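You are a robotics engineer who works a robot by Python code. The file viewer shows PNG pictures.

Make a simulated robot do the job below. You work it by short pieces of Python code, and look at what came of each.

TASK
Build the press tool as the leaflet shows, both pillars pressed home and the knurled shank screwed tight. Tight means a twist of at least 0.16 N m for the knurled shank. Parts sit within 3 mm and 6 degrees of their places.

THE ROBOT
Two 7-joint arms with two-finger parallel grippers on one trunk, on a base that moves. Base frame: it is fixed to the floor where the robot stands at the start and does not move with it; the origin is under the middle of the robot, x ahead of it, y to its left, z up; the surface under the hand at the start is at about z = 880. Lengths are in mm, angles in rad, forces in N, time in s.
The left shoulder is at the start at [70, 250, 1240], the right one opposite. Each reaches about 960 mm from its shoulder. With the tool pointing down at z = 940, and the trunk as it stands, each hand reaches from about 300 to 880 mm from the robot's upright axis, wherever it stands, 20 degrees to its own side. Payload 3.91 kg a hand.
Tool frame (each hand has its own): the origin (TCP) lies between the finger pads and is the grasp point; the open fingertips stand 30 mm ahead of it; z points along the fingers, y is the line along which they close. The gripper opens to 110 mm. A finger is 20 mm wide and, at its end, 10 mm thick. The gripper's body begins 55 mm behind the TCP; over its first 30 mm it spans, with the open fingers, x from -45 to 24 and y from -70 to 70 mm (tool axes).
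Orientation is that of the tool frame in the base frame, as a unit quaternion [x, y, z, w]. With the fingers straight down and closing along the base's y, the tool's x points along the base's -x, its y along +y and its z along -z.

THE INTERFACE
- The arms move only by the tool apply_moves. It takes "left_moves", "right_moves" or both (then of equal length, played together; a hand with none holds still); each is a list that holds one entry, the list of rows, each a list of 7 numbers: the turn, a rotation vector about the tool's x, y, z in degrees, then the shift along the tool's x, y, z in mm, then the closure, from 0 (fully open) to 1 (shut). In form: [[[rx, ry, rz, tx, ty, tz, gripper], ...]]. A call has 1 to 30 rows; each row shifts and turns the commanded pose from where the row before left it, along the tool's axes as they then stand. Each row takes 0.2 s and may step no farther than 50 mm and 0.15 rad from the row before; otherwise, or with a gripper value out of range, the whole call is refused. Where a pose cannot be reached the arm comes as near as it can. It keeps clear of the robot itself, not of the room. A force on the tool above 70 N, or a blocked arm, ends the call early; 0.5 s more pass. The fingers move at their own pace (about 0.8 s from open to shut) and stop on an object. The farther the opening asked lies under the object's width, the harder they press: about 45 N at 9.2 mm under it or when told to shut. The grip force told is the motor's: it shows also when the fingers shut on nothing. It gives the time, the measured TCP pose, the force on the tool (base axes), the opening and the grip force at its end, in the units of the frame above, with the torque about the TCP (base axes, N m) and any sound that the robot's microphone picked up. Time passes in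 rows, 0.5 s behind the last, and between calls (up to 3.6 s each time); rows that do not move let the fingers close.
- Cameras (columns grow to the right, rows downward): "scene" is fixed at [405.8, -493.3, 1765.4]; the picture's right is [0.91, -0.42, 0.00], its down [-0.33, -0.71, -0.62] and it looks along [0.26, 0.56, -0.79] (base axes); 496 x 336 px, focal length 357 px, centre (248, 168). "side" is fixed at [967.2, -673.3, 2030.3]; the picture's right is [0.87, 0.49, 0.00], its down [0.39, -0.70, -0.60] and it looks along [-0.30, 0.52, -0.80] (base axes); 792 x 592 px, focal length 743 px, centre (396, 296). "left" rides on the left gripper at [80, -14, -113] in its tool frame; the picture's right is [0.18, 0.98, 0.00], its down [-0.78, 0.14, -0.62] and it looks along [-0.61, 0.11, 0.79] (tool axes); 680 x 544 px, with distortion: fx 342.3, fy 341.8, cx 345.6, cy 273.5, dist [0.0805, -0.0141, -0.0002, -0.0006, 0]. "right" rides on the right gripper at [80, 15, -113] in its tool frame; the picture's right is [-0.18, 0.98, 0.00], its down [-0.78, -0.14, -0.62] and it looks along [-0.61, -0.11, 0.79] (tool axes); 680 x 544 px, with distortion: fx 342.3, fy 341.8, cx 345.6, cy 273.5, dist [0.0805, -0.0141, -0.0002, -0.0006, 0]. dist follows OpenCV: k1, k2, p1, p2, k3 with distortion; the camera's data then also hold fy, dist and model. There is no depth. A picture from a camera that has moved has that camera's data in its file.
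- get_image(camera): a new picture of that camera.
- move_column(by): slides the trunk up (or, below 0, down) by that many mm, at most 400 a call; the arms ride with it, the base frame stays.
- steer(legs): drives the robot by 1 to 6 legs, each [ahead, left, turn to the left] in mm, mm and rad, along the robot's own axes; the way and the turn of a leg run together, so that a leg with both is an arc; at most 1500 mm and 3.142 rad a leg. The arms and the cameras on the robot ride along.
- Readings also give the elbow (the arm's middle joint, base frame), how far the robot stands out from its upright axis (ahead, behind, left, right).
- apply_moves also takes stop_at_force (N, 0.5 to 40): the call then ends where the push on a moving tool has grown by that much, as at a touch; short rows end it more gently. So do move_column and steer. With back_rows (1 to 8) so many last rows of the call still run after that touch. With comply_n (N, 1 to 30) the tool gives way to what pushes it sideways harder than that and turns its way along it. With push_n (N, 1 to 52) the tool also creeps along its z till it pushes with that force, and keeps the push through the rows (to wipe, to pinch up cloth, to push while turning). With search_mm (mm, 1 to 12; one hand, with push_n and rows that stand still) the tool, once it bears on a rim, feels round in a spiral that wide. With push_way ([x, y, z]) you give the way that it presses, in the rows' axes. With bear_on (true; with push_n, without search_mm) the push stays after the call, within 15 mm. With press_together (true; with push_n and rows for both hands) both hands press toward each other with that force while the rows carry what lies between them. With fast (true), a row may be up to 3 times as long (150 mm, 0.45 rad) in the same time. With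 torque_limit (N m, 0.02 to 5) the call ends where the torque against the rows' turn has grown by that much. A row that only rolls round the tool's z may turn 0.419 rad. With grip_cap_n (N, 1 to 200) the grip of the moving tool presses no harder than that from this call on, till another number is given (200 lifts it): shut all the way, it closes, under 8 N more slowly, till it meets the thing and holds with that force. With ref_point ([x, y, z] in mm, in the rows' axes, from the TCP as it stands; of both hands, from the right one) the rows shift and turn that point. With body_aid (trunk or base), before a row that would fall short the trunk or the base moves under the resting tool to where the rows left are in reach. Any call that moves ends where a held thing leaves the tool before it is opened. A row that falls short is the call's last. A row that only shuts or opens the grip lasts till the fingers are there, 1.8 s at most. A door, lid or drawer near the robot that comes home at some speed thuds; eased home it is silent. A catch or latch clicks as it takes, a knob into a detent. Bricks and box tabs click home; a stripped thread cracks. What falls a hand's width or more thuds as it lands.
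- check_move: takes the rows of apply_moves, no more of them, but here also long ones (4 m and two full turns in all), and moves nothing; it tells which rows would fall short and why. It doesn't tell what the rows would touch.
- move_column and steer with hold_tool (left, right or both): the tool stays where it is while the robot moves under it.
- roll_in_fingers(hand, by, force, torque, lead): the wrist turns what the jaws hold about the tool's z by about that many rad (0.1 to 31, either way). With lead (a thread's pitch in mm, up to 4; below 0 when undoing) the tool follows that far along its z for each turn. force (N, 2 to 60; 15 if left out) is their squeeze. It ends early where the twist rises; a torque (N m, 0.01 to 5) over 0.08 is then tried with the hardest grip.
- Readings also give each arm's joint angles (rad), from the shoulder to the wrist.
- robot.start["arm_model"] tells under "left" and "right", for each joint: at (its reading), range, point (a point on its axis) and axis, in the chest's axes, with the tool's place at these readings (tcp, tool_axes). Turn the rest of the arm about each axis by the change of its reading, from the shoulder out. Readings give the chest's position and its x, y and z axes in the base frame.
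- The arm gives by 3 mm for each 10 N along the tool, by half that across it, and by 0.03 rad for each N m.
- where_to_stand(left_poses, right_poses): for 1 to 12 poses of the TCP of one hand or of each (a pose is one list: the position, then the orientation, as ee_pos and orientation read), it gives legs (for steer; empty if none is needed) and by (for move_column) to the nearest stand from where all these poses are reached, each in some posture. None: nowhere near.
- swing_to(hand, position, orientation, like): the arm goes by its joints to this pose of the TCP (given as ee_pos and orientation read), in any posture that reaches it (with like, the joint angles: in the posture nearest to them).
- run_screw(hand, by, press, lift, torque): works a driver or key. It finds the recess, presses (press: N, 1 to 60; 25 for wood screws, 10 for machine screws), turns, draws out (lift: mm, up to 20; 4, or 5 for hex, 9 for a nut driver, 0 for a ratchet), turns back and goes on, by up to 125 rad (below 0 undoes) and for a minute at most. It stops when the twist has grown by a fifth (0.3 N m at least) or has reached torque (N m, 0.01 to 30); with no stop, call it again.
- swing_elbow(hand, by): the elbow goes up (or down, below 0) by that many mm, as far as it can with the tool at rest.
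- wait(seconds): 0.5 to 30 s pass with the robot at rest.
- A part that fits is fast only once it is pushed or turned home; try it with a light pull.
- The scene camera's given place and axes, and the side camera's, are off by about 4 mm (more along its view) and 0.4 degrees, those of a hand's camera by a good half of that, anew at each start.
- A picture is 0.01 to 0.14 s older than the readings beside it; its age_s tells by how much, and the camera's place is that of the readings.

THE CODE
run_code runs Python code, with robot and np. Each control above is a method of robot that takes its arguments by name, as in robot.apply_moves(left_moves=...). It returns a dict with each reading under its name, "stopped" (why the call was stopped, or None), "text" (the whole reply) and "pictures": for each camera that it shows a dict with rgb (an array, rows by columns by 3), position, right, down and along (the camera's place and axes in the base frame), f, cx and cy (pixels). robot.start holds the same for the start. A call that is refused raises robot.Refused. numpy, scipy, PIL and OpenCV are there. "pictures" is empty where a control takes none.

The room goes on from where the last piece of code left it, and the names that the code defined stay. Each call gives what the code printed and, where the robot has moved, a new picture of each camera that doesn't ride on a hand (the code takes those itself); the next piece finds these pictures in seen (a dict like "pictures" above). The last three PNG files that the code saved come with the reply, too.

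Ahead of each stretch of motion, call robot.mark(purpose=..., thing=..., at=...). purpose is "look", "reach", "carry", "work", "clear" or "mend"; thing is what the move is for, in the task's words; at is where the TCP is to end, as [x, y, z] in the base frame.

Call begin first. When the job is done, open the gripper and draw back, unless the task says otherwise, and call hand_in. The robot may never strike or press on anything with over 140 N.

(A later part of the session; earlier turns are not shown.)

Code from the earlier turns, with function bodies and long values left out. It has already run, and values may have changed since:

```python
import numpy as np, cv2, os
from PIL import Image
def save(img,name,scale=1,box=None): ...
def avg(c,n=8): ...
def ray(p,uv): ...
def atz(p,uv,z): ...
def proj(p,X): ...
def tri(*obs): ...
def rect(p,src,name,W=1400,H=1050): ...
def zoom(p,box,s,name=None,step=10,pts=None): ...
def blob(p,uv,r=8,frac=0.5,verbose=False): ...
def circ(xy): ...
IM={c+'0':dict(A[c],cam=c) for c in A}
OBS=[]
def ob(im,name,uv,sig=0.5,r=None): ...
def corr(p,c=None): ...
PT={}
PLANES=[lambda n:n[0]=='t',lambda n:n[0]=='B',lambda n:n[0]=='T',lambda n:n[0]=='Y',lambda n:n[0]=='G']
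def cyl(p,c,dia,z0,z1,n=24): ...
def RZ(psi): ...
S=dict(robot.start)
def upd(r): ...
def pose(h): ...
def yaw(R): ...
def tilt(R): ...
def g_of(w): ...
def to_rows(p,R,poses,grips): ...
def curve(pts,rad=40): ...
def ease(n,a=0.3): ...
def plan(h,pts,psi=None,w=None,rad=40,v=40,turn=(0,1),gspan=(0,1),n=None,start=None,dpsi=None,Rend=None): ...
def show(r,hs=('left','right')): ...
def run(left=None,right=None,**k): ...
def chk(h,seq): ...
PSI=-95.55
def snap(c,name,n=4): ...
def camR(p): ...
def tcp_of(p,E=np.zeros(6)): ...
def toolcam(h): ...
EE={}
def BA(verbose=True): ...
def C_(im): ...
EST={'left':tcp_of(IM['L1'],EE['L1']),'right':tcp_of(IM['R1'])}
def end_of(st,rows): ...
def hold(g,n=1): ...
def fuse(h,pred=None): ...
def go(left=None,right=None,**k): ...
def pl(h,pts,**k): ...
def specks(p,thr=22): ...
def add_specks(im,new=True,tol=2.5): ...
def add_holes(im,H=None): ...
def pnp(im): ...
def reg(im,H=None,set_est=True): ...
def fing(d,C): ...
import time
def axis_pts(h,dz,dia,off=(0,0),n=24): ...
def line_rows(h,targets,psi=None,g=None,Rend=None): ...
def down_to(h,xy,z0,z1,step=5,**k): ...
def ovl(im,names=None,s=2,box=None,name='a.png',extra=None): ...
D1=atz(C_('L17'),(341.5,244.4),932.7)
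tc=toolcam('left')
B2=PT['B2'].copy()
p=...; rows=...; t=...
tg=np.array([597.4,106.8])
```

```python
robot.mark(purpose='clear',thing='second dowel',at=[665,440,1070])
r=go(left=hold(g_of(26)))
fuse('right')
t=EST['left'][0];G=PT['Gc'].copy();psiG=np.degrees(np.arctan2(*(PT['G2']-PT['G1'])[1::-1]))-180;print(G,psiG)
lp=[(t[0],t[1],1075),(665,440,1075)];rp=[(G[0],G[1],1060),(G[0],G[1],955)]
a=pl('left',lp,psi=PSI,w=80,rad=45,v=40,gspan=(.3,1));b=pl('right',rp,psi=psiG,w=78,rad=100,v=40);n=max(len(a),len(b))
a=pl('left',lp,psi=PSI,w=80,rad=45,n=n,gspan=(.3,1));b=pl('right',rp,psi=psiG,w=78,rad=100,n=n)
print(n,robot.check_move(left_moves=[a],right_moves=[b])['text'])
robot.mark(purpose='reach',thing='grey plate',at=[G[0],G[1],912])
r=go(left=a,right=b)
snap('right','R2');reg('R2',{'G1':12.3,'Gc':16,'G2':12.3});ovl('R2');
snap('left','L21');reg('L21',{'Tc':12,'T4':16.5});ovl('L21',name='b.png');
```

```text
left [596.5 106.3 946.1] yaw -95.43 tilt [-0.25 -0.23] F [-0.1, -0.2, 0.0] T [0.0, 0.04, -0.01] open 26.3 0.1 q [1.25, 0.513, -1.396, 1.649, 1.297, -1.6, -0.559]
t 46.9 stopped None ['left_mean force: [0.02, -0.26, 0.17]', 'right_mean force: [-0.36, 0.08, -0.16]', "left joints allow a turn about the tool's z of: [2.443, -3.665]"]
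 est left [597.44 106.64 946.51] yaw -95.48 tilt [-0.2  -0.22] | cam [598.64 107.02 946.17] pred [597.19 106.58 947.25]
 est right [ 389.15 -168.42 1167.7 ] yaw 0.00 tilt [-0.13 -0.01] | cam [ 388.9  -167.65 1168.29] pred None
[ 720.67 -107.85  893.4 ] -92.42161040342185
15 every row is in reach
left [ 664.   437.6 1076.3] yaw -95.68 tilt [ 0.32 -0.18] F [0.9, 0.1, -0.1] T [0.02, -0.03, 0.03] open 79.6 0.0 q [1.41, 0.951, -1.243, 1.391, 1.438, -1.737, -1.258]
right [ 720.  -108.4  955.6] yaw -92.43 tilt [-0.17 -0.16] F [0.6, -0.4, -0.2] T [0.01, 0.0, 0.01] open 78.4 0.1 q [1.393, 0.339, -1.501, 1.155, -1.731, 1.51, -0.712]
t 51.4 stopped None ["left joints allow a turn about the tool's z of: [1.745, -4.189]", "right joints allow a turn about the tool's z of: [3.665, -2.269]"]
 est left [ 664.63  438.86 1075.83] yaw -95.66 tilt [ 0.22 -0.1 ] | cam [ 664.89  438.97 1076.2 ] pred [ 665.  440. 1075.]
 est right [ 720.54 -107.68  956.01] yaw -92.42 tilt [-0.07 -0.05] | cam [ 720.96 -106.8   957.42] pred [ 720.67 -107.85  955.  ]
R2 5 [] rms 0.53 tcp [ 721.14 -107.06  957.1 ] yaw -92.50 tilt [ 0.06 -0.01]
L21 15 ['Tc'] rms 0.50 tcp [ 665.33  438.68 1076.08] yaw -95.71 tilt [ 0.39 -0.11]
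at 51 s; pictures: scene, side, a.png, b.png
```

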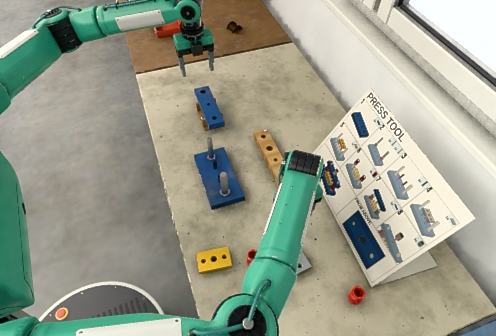

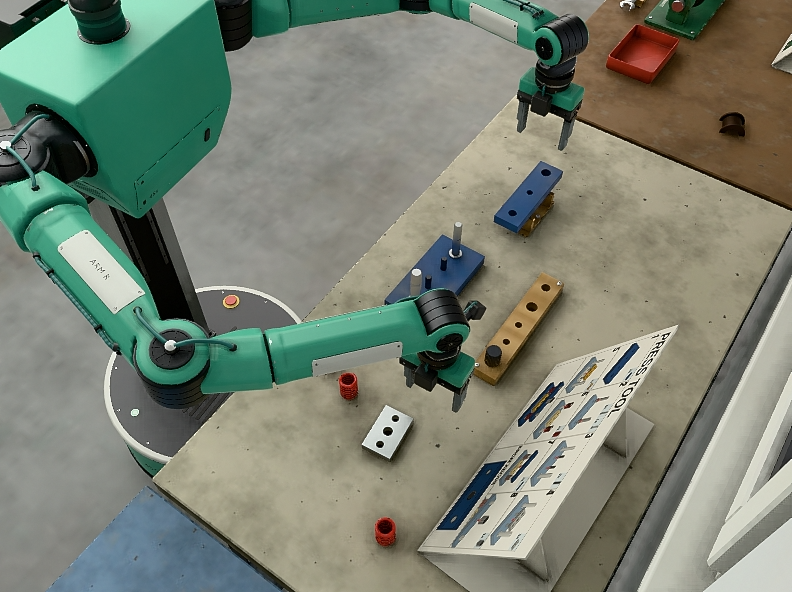

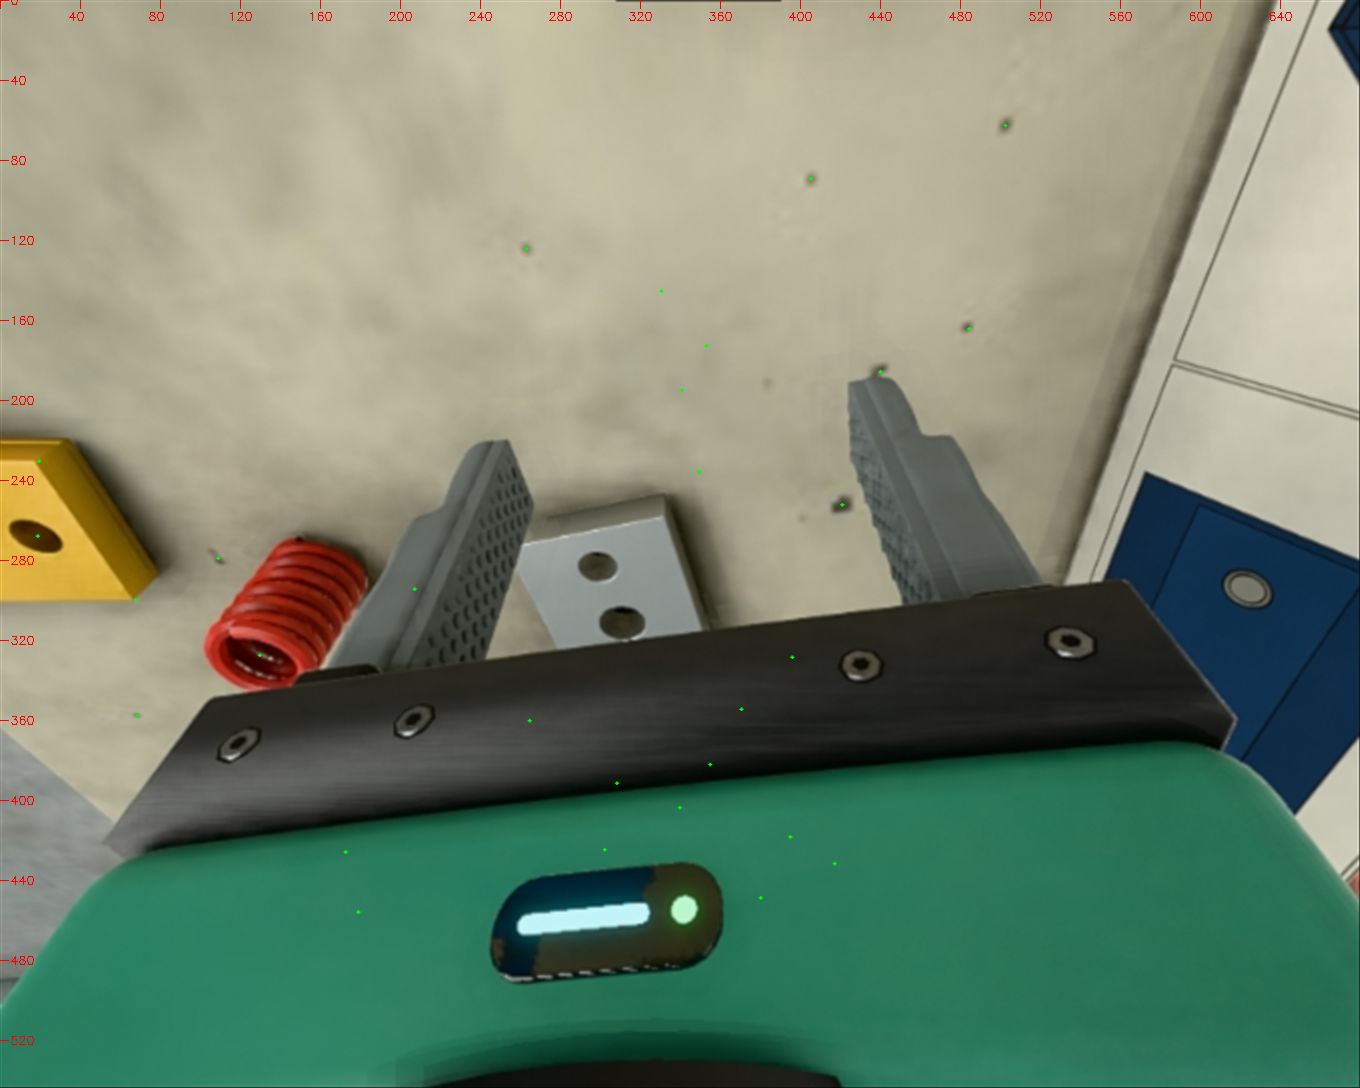

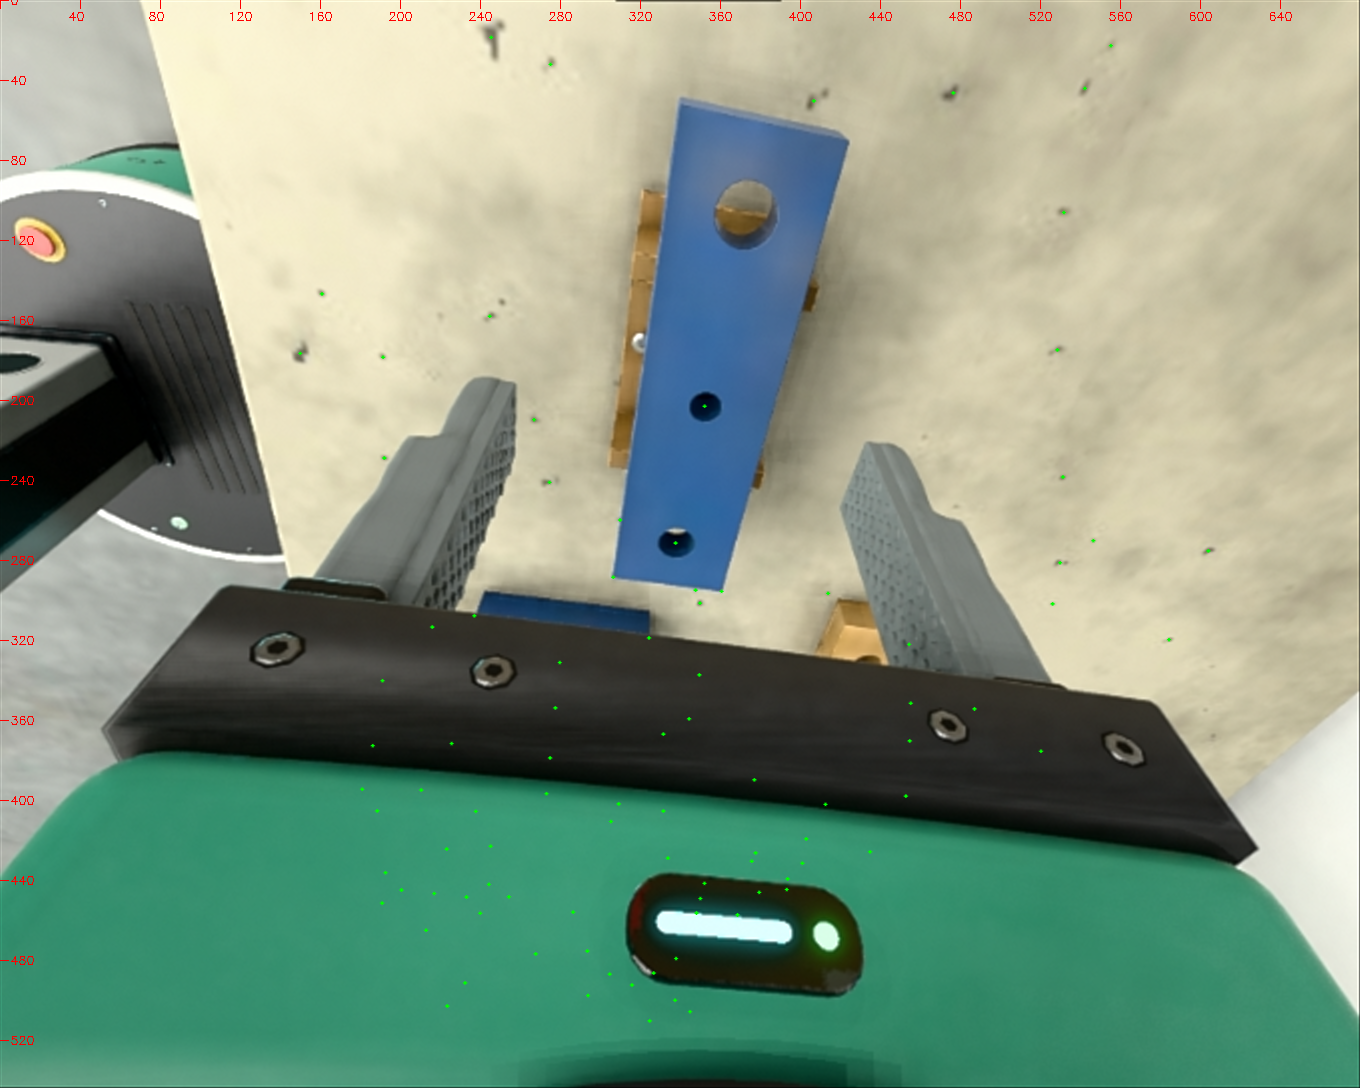

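```python
snap('side','side1');snap('scene','scene1')
ovl('side1',[n for n in PT if n[0]!='t' or len(n)<4],4,(280,300,520,570),'a.png');ovl('R2',[],6,(230,220,400,340),'b.png')
ovl('scene1',[n for n in PT if n[0]!='t' or len(n)<4],5,(170,70,400,320),'c.png');
```

```text
at 51 s; pictures: a.png, b.png, c.png
```

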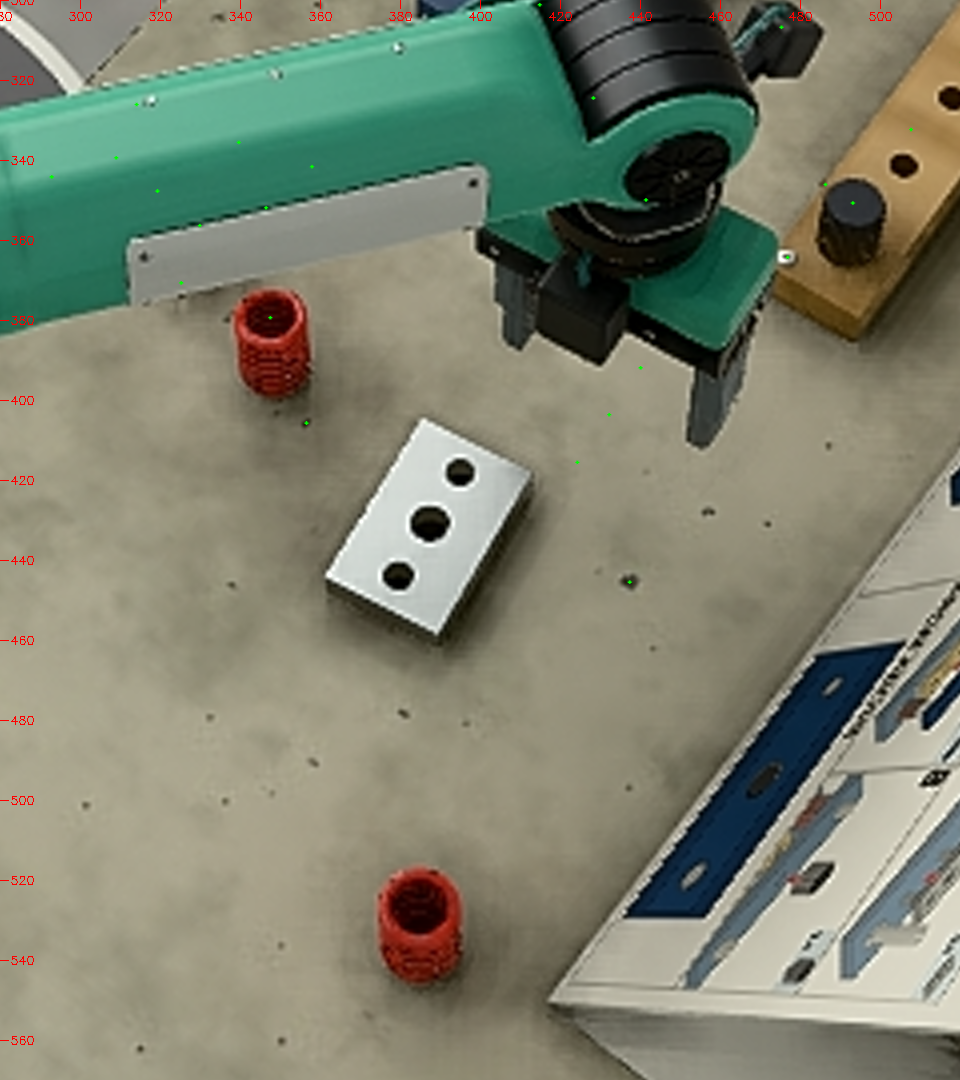

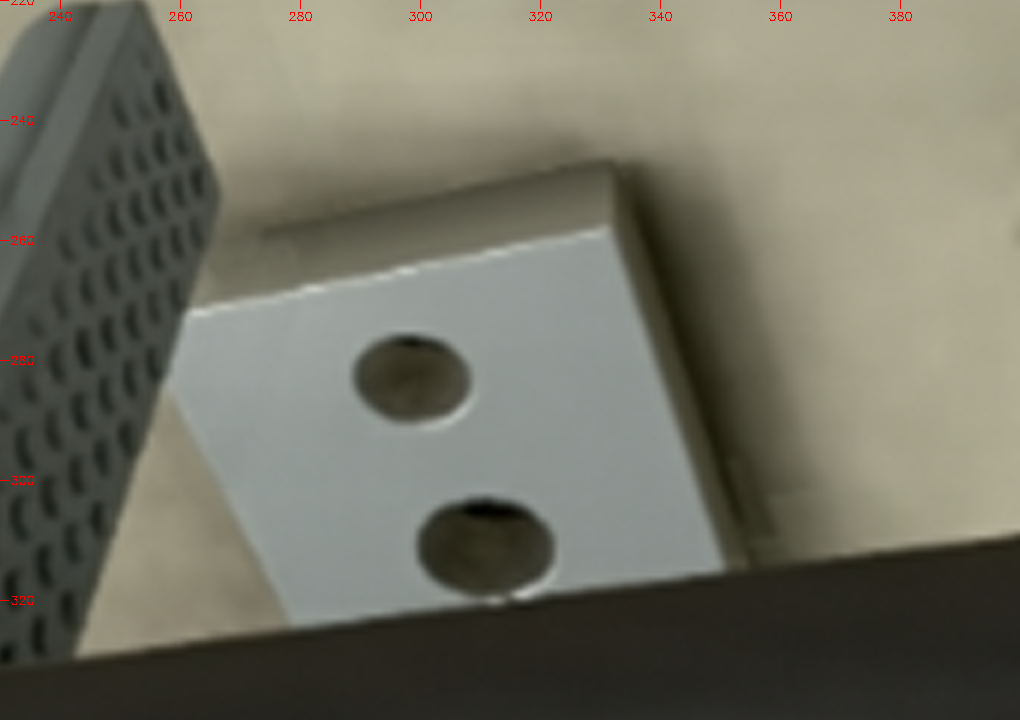

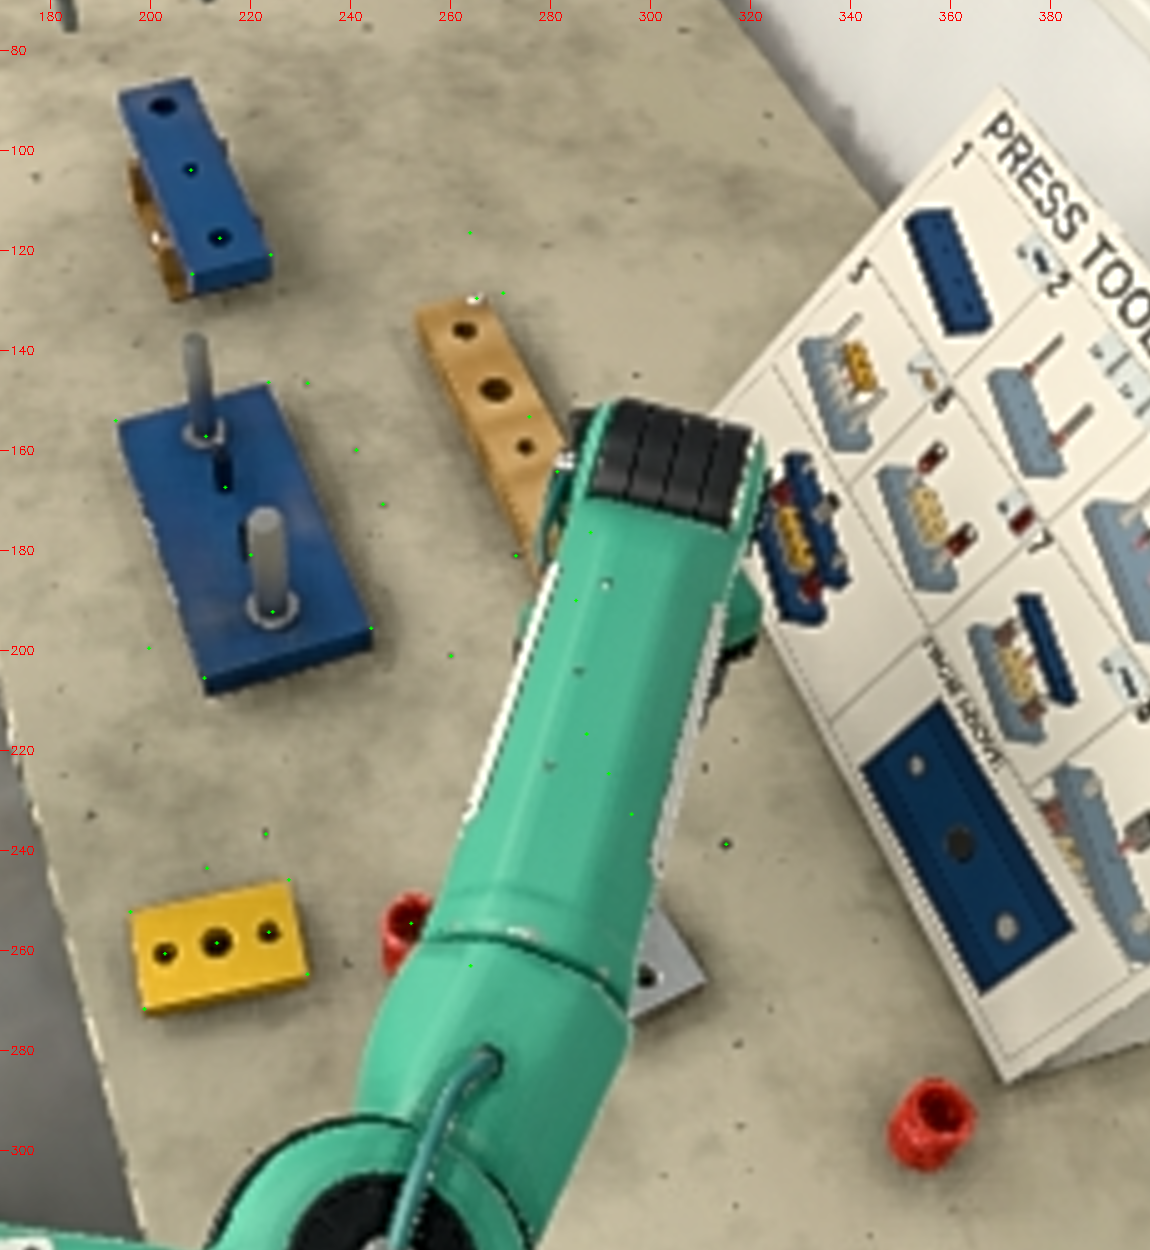

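```python
drop={'L5','L6','L11','L12','L14','L8','L10','L4','R1','L16','L20'}
OBS[:]=[o for o in OBS if o[0] not in drop and not(o[0]=='right0' and o[1]=='P1')]
for n,uv,rr in [('H1',(379.5,443.8),6),('Hc',(387.3,430.8),7),('H2',(395,417.8),6)]: ob('side1',n,uv,r=rr)
ob('R2','H2',(298.7,283),0.3);ob('R2','Hc',(311,311.2),0.3);ob('scene1','H1',(299.3,265.3))
ob('L21','T1',(372.7,107.2),0.4);ob('side0','T1',(545.5,172),r=7);ob('scene1','T1',(202.3,91),r=4);ob('L21','T4',(338,271),0.4)
add_specks('side1');add_specks('side0')
PLANES.append(lambda n:n[0]=='H')
t0=time.time();d=BA();print(time.time()-t0)
for n in ['B1','B2','B3','B4','H1','Hc','H2','Y1','Yc','Y2','S1','T1','Tc','T4','shank','t1']: print(n,d[n])
EST['right']=tcp_of(IM['R2'],EE['R2']);print(EST['right'][0])
psiG=np.degrees(np.arctan2(*(PT['H2']-PT['H1'])[1::-1]))-180;print(psiG)
print(atz(C_('side1'),[(385.5,404.5),(413,418.5),(389.5,458.5),(361.5,443.8)],PT['Hc'][2]))
```

```text
cost 46.70565827012432 big [('L15', 't153', array([-1.1,  0.7]))]
scene [-1.   0.8  4.6] [-0.14  0.15  0.01]
side [1.1 1.1 0.8] [-0.25  0.04 -0.06]
left [-1.  -0.4 -1.4] [ 0.03  0.31 -0.02]
right [ 2.2 -0.4 -0.9] [ 0.04 -0.1   0.06]
20.95843505859375
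B1 [593.3   63.12 903.53]
B2 [597.53 106.16 903.56]
B3 [602.76 159.82 903.56]
B4 [606.83 202.62 903.5 ]
H1 [ 680.08 -217.18  893.48]
Hc [ 679.42 -189.97  893.47]
H2 [ 678.76 -162.91  893.47]
Y1 [ 463.34 -101.59  893.29]
Yc [ 489.59 -107.48  893.3 ]
Y2 [ 516.07 -113.43  893.29]
S1 [ 578.89 -151.89  922.09]
T1 [682.61 466.93 939.33]
Tc [675.85 397.04 939.34]
T4 [669.08 327.49 939.31]
shank [773.73  15.66 935.47]
t1 [692.13 123.93 879.77]
[ 721.28 -106.65  957.03]
-88.6067258015564
[[ 651.9  -148.54  893.47]
 [ 705.84 -148.64  893.47]
 [ 707.35 -231.42  893.47]
 [ 653.94 -231.66  893.47]]
at 51 s; pictures: none, as the robot has not moved
```

```python
G=PT['Hc'].copy()
robot.mark(purpose='reach',thing='grey plate',at=[G[0],G[1],912.5])
r=go(right=pl('right',[(G[0],G[1],957),(G[0],G[1],912.5)],psi=psiG,w=72,rad=24,v=28,turn=(0,.6)))
snap('right','R3');reg('R3',{'H2':12.3,'Hc':16});ovl('R3');
```

```text
right [ 677.6 -191.   910.6] yaw -88.70 tilt [-0.08 -0.24] F [-0.9, 0.0, -0.3] T [0.02, -0.03, -0.02] open 73.0 0.0 q [1.319, 0.56, -1.525, 1.372, -1.77, 1.442, -0.773]
t 53.2 stopped None ["right joints allow a turn about the tool's z of: [3.84, -2.094]"]
 est right [ 678.77 -190.23  911.7 ] yaw -88.64 tilt [ 0.01 -0.16] | cam [ 679.28 -189.71  912.01] pred [ 679.42 -189.97  912.5 ]
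R3 2 ['Hc'] rms 0.43 tcp [ 679.05 -190.18  912.07] yaw -88.63 tilt [ 0.13 -0.25]
at 53 s; pictures: scene, side, a.png
```

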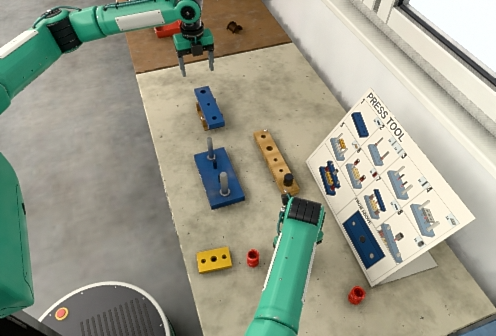

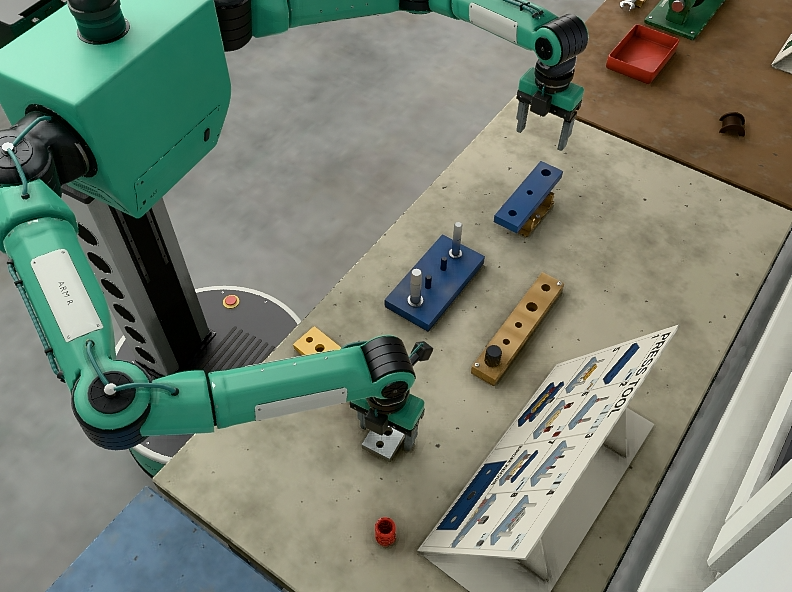

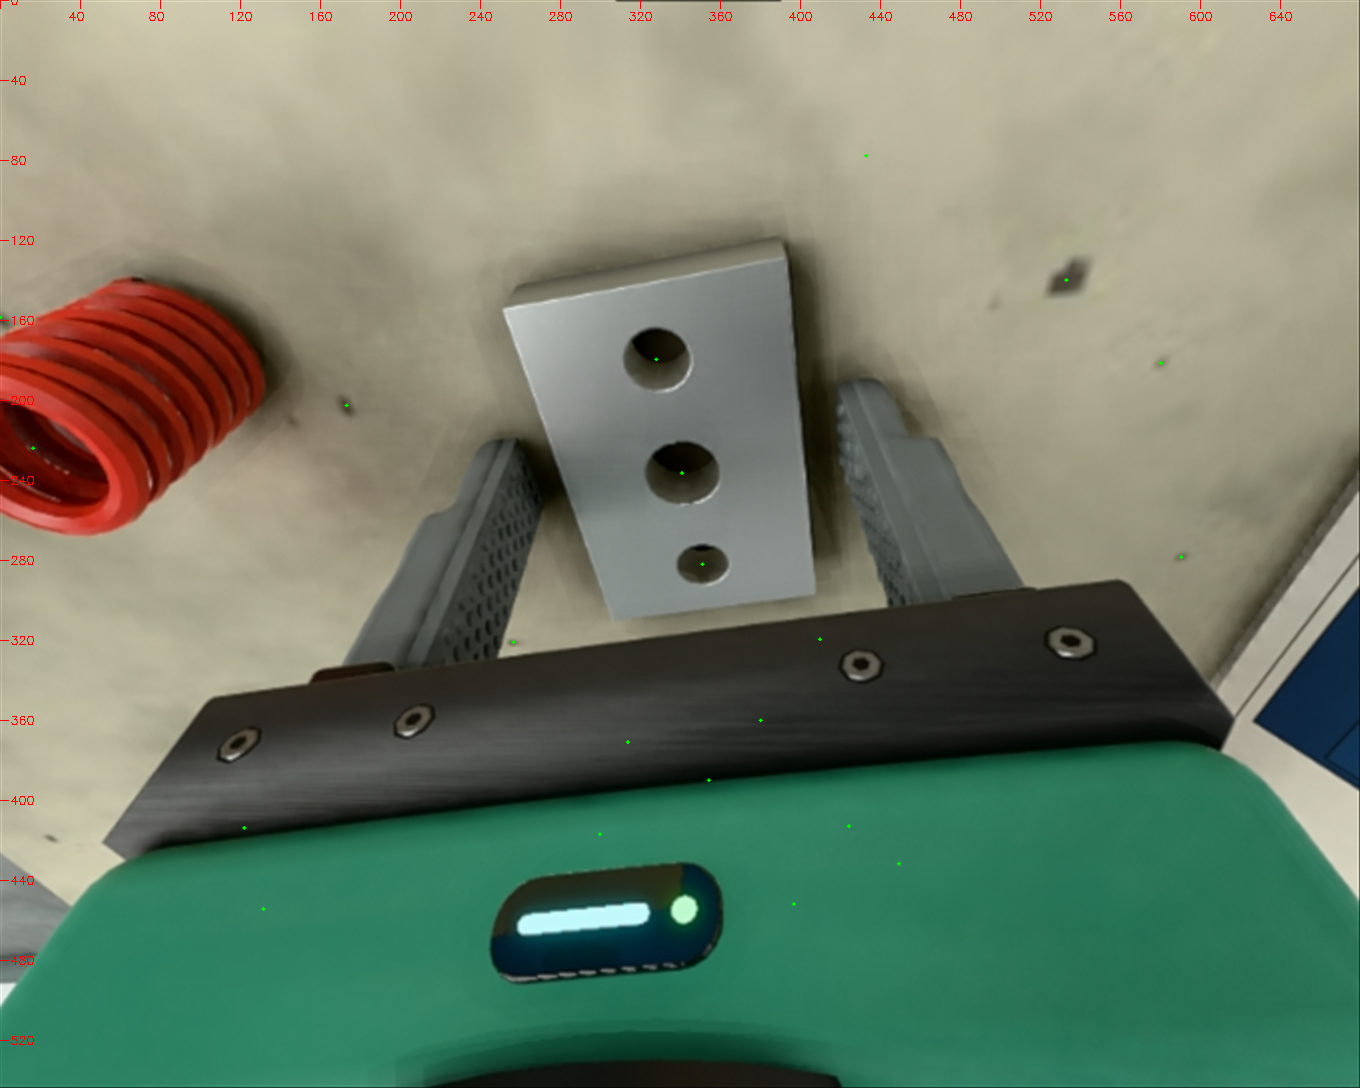

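```python
r=go(right=hold(1))
snap('right','R4')
BC=(PT['B2']+PT['B3'])/2;PSI=np.degrees(np.arctan2(*(PT['B4']-PT['B1'])[1::-1]))-180;print(BC,PSI)
if 50<S['right_opening']<57:
    robot.mark(purpose='carry',thing='grey plate',at=[BC[0],BC[1],936])
    t=EST['right'][0]
    rows=pl('right',[(t[0],t[1],985),(630,10,1052),(BC[0],BC[1],1052),(BC[0],BC[1],971)],psi=PSI,rad=[55,50,30],v=36)
    print(len(rows),robot.check_move(right_moves=[rows])['text'])
    r=go(right=rows)
    snap('right','R5');reg('R5',{'B2':0.1});ovl('R5')
    o=[zoom(IM[k],(240,110,420,320),4) for k in('R4','R5')];Image.fromarray(np.hstack(o)).save('b.png')
```

```text
right [ 677.4 -190.8  910.8] yaw -88.70 tilt [0.16 0.  ] F [-0.7, -1.0, 0.5] T [0.14, -0.09, 0.03] open 54.0 45.4 q [1.318, 0.564, -1.524, 1.377, -1.77, 1.436, -0.773]
t 54.2 stopped None ['left_mean force: [0.13, 0.13, -0.21]', 'right_mean force: [0.06, -0.07, 0.04]', "right joints allow a turn about the tool's z of: [3.84, -2.094]"]
 est right [ 678.17 -190.71  911.74] yaw -88.66 tilt [ 0.18 -0.04] | cam [ 678.07 -191.16  912.35] pred [ 679.05 -190.18  912.07]
[600.15 132.99 903.56] -95.5404748489457
18 every row is in reach
right [600.2 133.5 968.5] yaw -95.51 tilt [-0.32  0.02] F [0.3, -0.4, -3.3] T [-0.05, 0.0, 0.0] open 54.0 44.6 q [1.401, -0.038, -1.538, 1.22, -1.742, 1.548, -0.215]
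t 58.4 stopped None ["right joints allow a turn about the tool's z of: [3.316, -2.793]"]
 est right [600.53 133.62 969.91] yaw -95.57 tilt [-0.2  -0.03] | cam [601.24 134.38 970.24] pred [600.15 132.99 971.  ]
R5 4 [] rms 0.12 tcp [600.97 134.64 970.32] yaw -95.61 tilt [-0.31 -0.07]
at 58 s; pictures: scene, side, a.png, b.png
```

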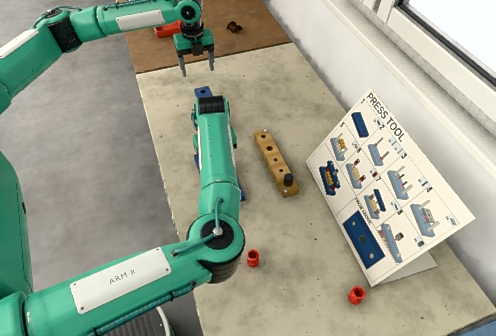

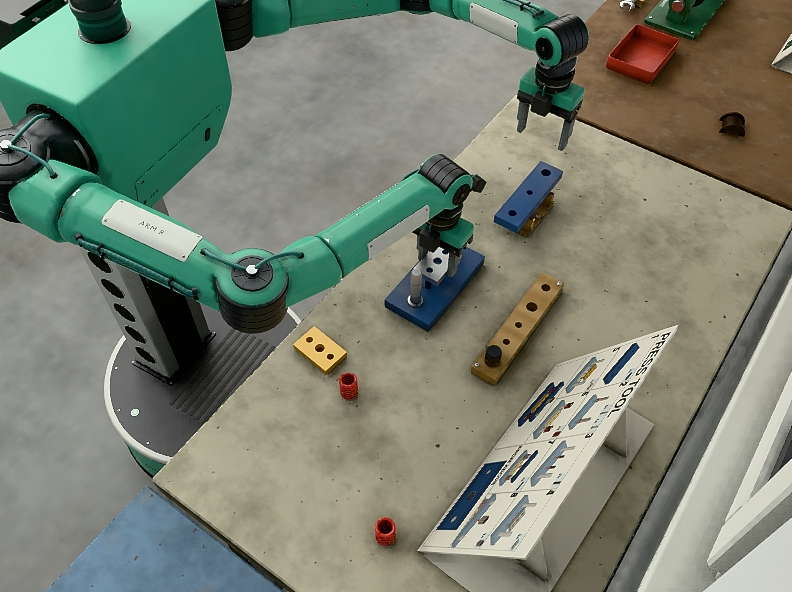

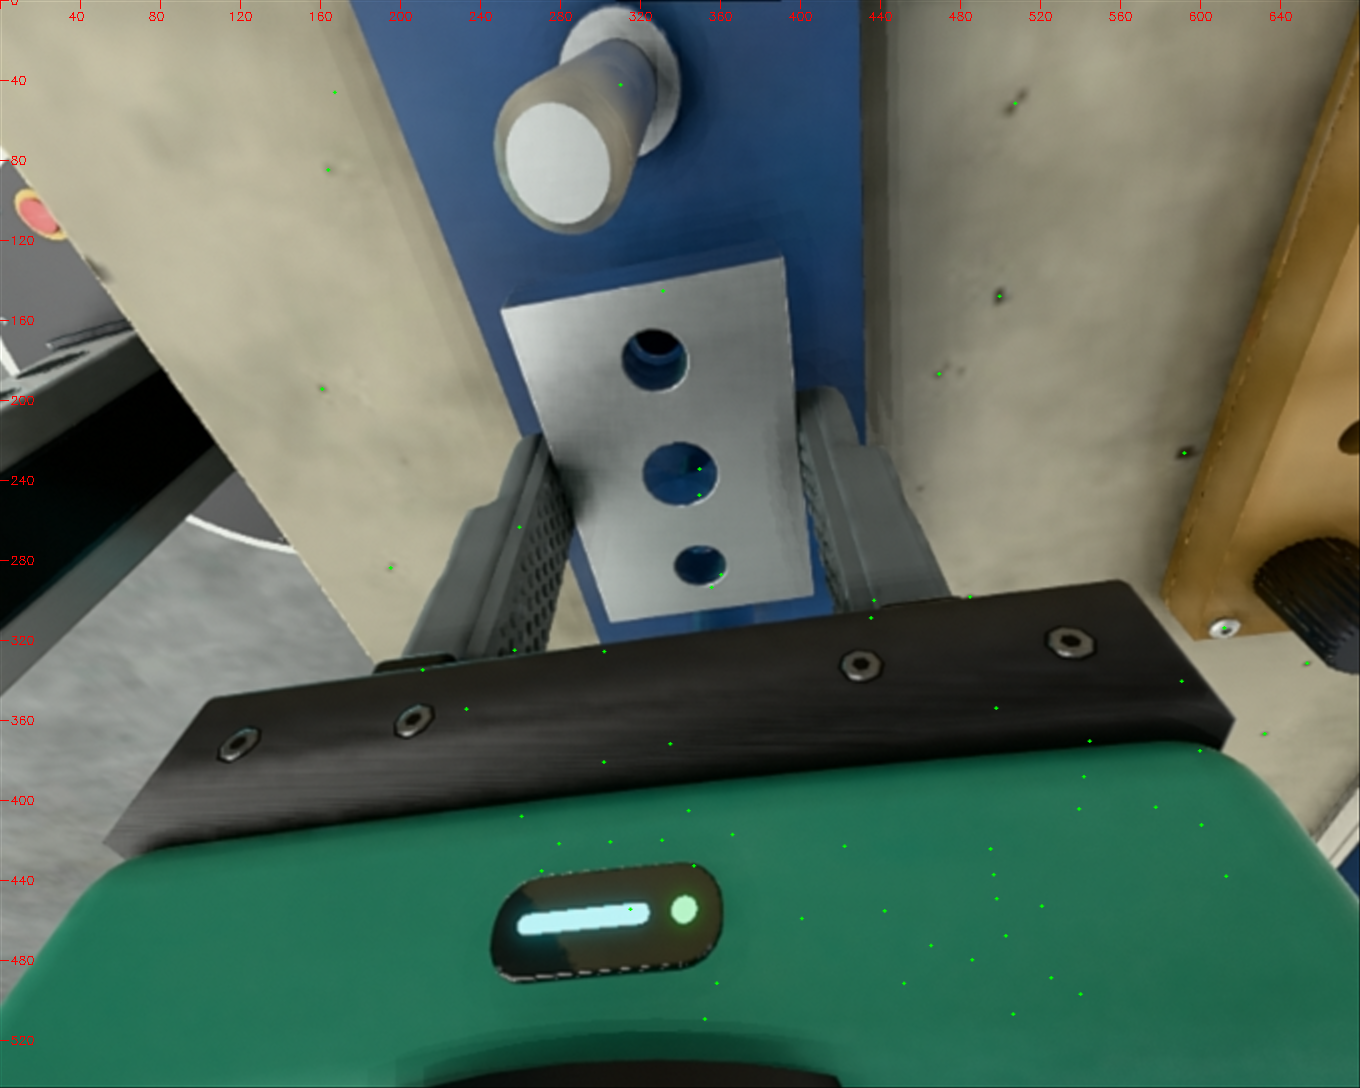

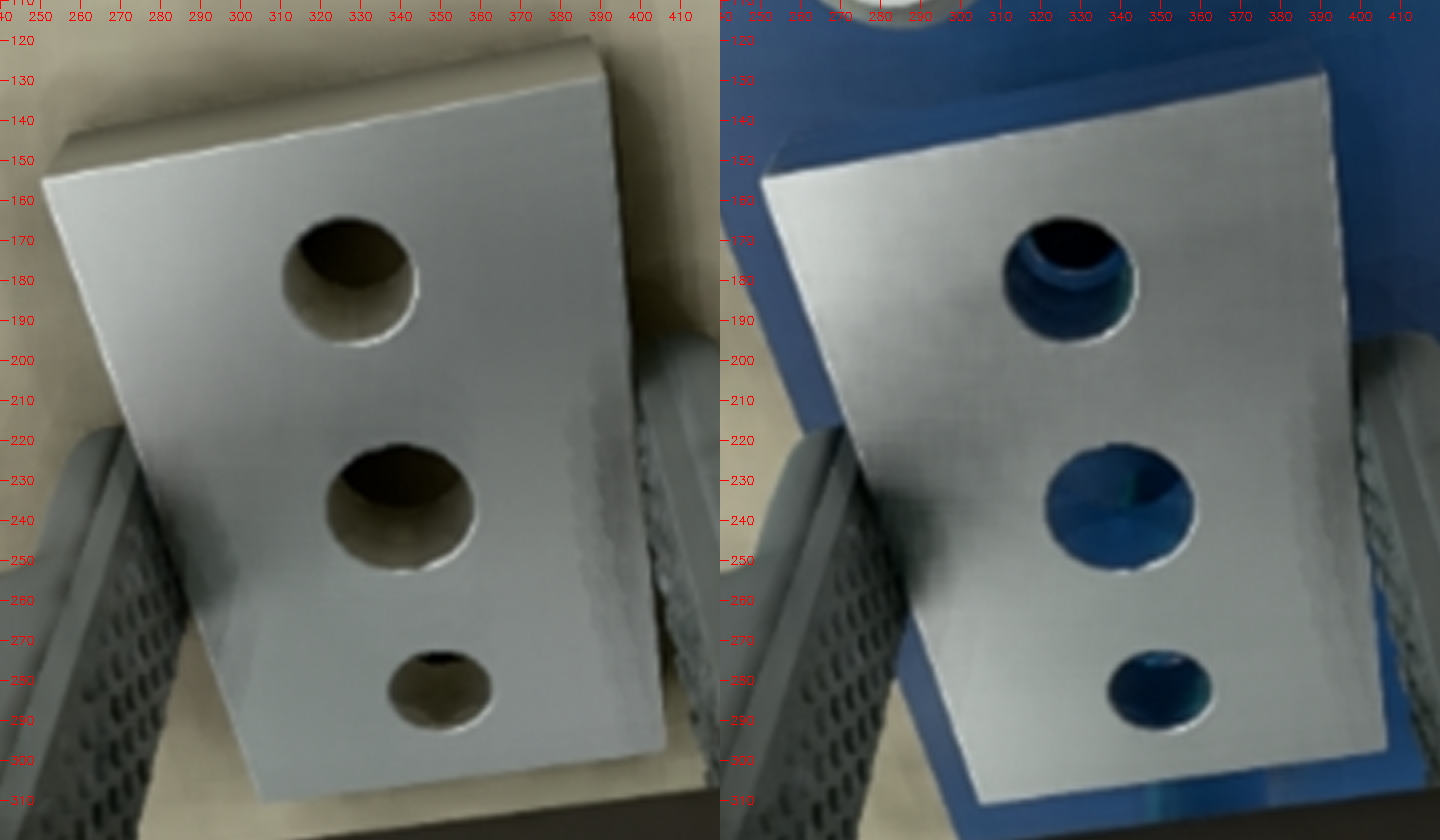

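```python
def holes_in_tool(im,guess,dz,h='right'):
    tc=toolcam(h);out=[]
    for uv,rr in guess:
        _,pts=blob(IM[im],uv,rr,0.55);c,dd=circ(atz(tc,pts,dz));out.append(c);print('  hole',c,'dia %.2f'%dd)
    return np.array(out)
HT=holes_in_tool('R5',[((327.3,179.7),22),((340,236.7),24),((350.2,282.3),18)],18.5)
print(atz(toolcam('right'),[(250.3,154.3),(391.5,128.3),(406.5,297),(305,311)],18.5))
t,R=EST['right'];W=t+R.apply(np.c_[HT,np.full(3,32.3)]);print(W,PT['B3'],PT['B2'])
p=C_('R5');print('pillar top',atz(p,(279.2,81.5),991.4),PT['B4'])
ovl('R5',[],5,(230,0,420,220),'a.png',np.vstack([cyl(p,PT['B4'],11.8,991.4,991.4),cyl(p,PT['B4'],25.5,907,907),cyl(p,PT['B3'],9.5,932.8,932.8),proj(p,axis_pts('right',32.3,12.4,HT[0]))]));
```

```text
hole [27.14 -0.23] dia 13.18
  hole [ 0.09 -0.27] dia 16.73
  hole [-27.09  -0.4 ] dia 12.69
[[ 42.08 -26.6   18.5 ]
 [ 41.92  27.14  18.5 ]
 [-41.81  26.8   18.5 ]
 [-42.2  -27.24  18.5 ]]
[[603.22 161.63 937.97]
 [600.54 134.71 938.02]
 [597.75 107.68 938.07]] [602.76 159.82 903.56] [597.53 106.16 903.56]
pillar top [607.06 202.74 991.4 ] [606.83 202.62 903.5 ]
at 58 s; pictures: a.png
```

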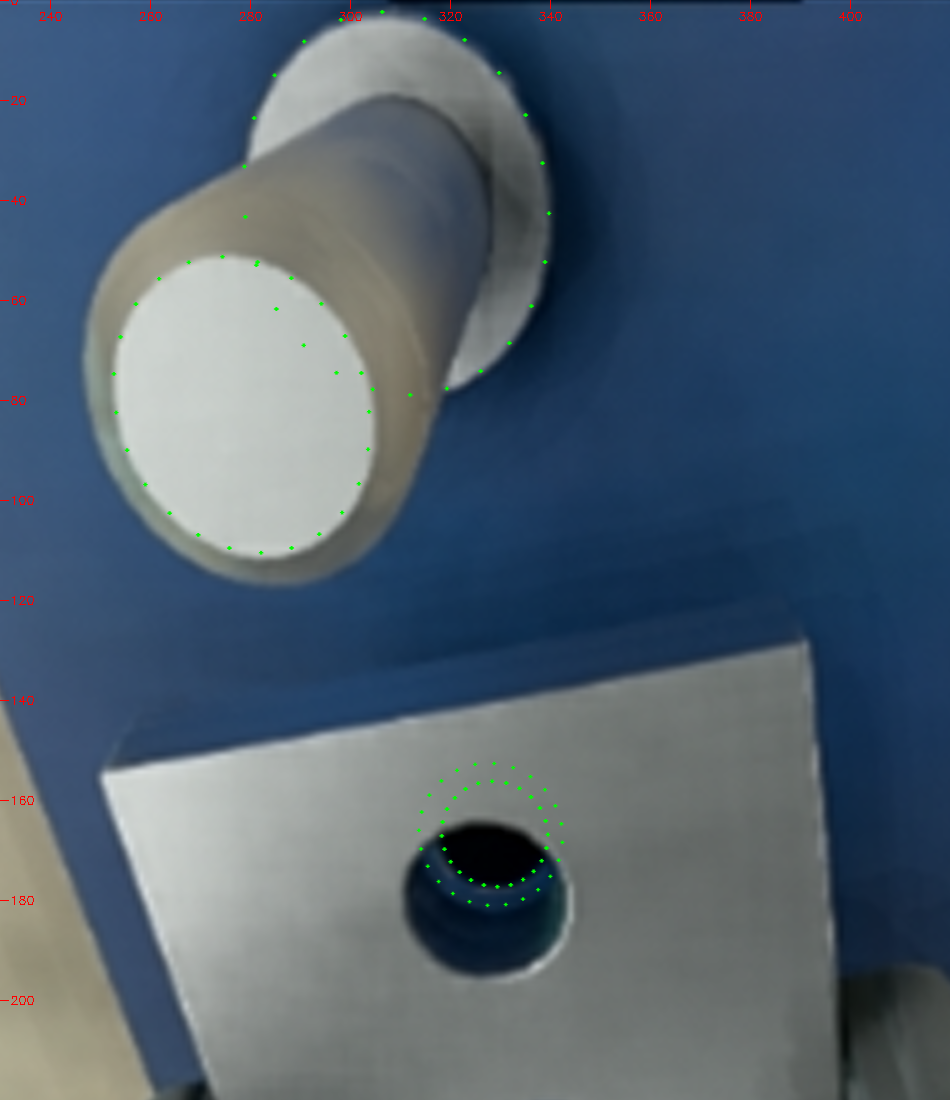

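```python
tg=np.array([600.5,133.0])
r=go(right=down_to('right',tg,968,933,psi=PSI+0.18),stop_at_force=10)
snap('right','R6');reg('R6',{'B2':0.1},set_est=False);ovl('R6',[],4,(200,40,460,340));
```

```text
right [599.2 132.3 935.4] yaw -95.11 tilt [0.17 0.15] F [0.1, 0.5, -1.6] T [-0.13, -0.02, -0.01] open 54.1 44.8 q [1.36, -0.037, -1.573, 1.21, -1.778, 1.496, -0.229]
t 60.3 stopped None ["right joints allow a turn about the tool's z of: [3.316, -2.618]"]
 est right [599.63 132.54 935.83] yaw -95.11 tilt [0.22 0.16] | cam [600.06 132.79 936.27] pred [600.5 133.  933. ]
R6 4 [] rms 0.11 tcp [600.43 132.87 935.62] yaw -95.07 tilt [0.29 0.16]
at 60 s; pictures: scene, side, a.png
```

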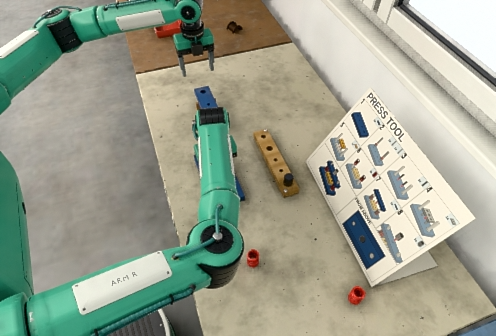

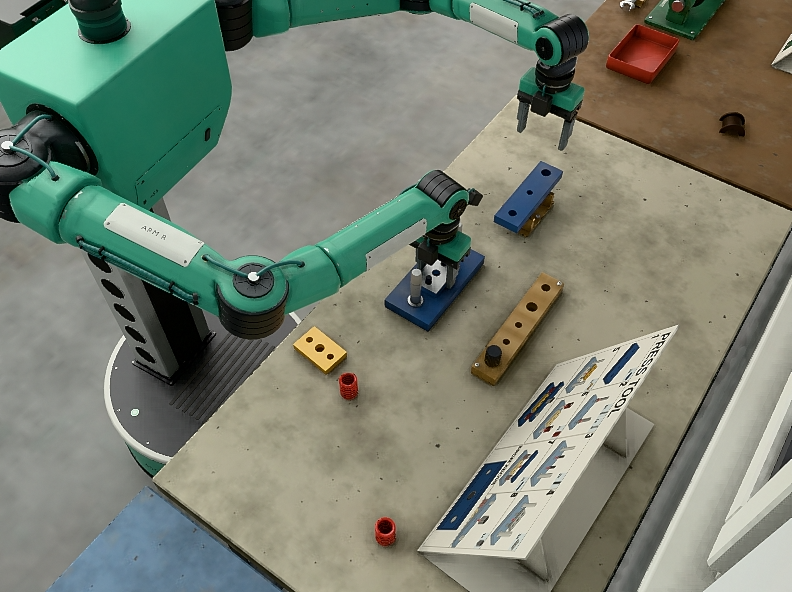

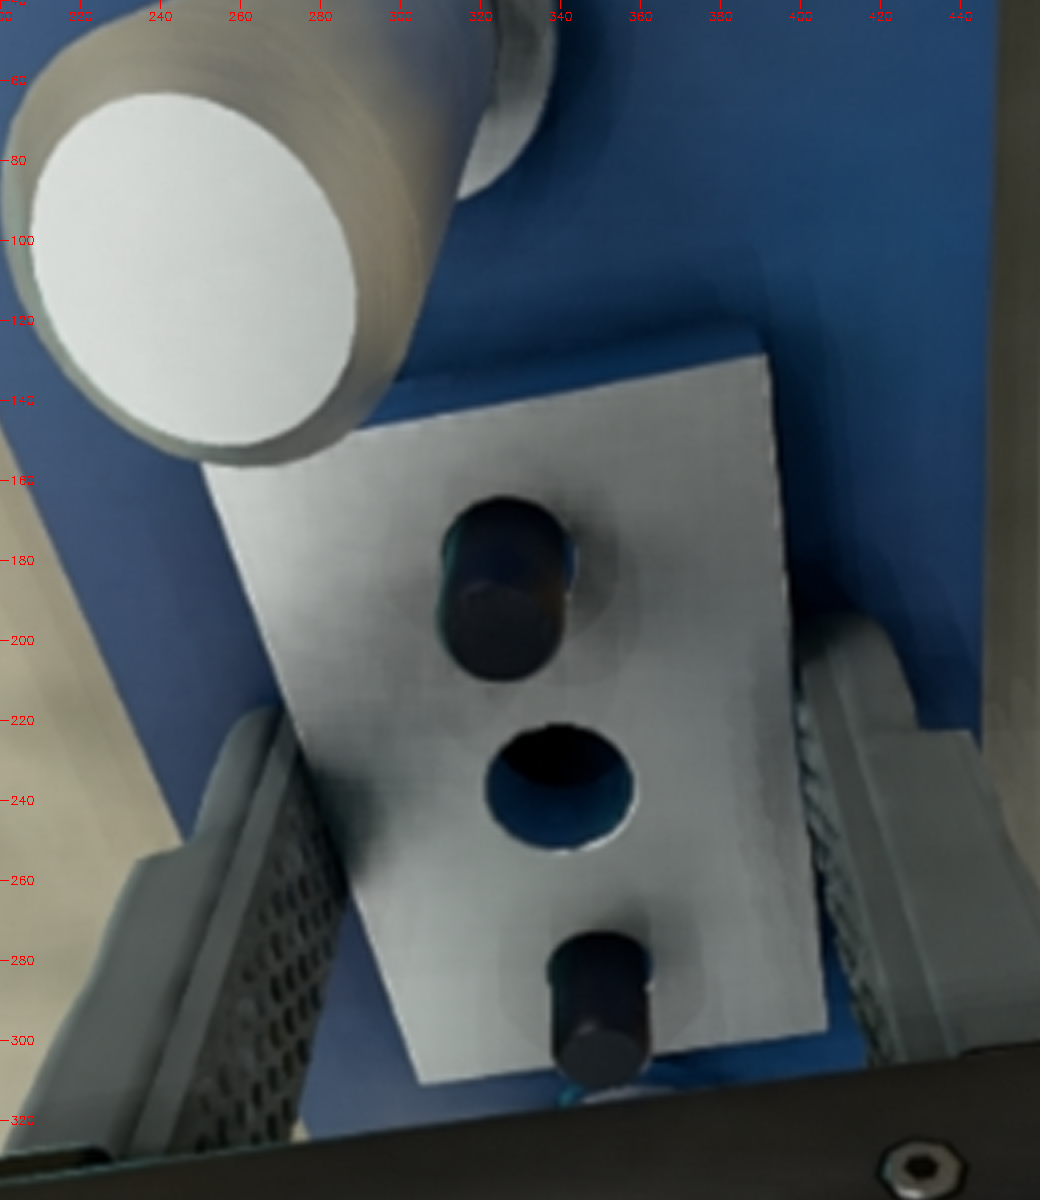

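```python
robot.mark(purpose='clear',thing='grey plate',at=[600.4,133,1040])
r=go(right=hold(g_of(70)))
Y=PT['Yc'].copy();psiY=np.degrees(np.arctan2(*(PT['Y2']-PT['Y1'])[1::-1]));print(Y,psiY)
t=EST['right'][0]
rows=pl('right',[(t[0],t[1],1068),(Y[0],Y[1],1060),(Y[0],Y[1],950)],psi=psiY,w=74,rad=[38,70],v=40,turn=(.22,.9))
print(len(rows),robot.check_move(right_moves=[rows])['text'])
robot.mark(purpose='reach',thing='yellow plate',at=[Y[0],Y[1],912.5])
r=go(right=rows)
snap('right','R7');reg('R7',{'Y1':12.3,'Yc':16.5,'Y2':12.3});ovl('R7');
```

```text
right [600.9 131.3 934.4] yaw -95.11 tilt [0.08 0.08] F [0.5, 0.7, 1.3] T [0.03, 0.04, 0.0] open 69.9 0.1 q [1.358, -0.037, -1.573, 1.206, -1.777, 1.496, -0.232]
t 60.9 stopped None ['left_mean force: [0.05, -0.11, 0.0]', 'right_mean force: [-0.05, 0.33, 1.08]', "right joints allow a turn about the tool's z of: [3.316, -2.618]"]
 est right [600.73 132.02 935.09] yaw -95.10 tilt [0.17 0.12] | cam [601.66 132.21 935.04] pred [599.63 132.54 935.83]
[ 489.59 -107.48  893.3 ] -12.656228014216909
19 every row is in reach
right [ 487.7 -107.9  948. ] yaw -12.74 tilt [ 0.1  -0.13] F [0.8, -0.1, -1.1] T [0.0, 0.02, 0.01] open 73.0 0.0 q [1.337, 0.627, -1.578, 2.009, -1.808, 1.522, -1.531]
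t 65.1 stopped None ["right joints allow a turn about the tool's z of: [4.712, -1.396]"]
 est right [ 488.26 -107.3   949.35] yaw -12.73 tilt [ 0.07 -0.06] | cam [ 487.5  -106.53  950.06] pred [ 489.59 -107.48  950.  ]
R7 7 ['Y1', 'Yc', 'Y2'] rms 0.19 tcp [ 488.01 -107.2   949.57] yaw -12.70 tilt [ 0.09 -0.07]
at 65 s; pictures: scene, side, a.png
```

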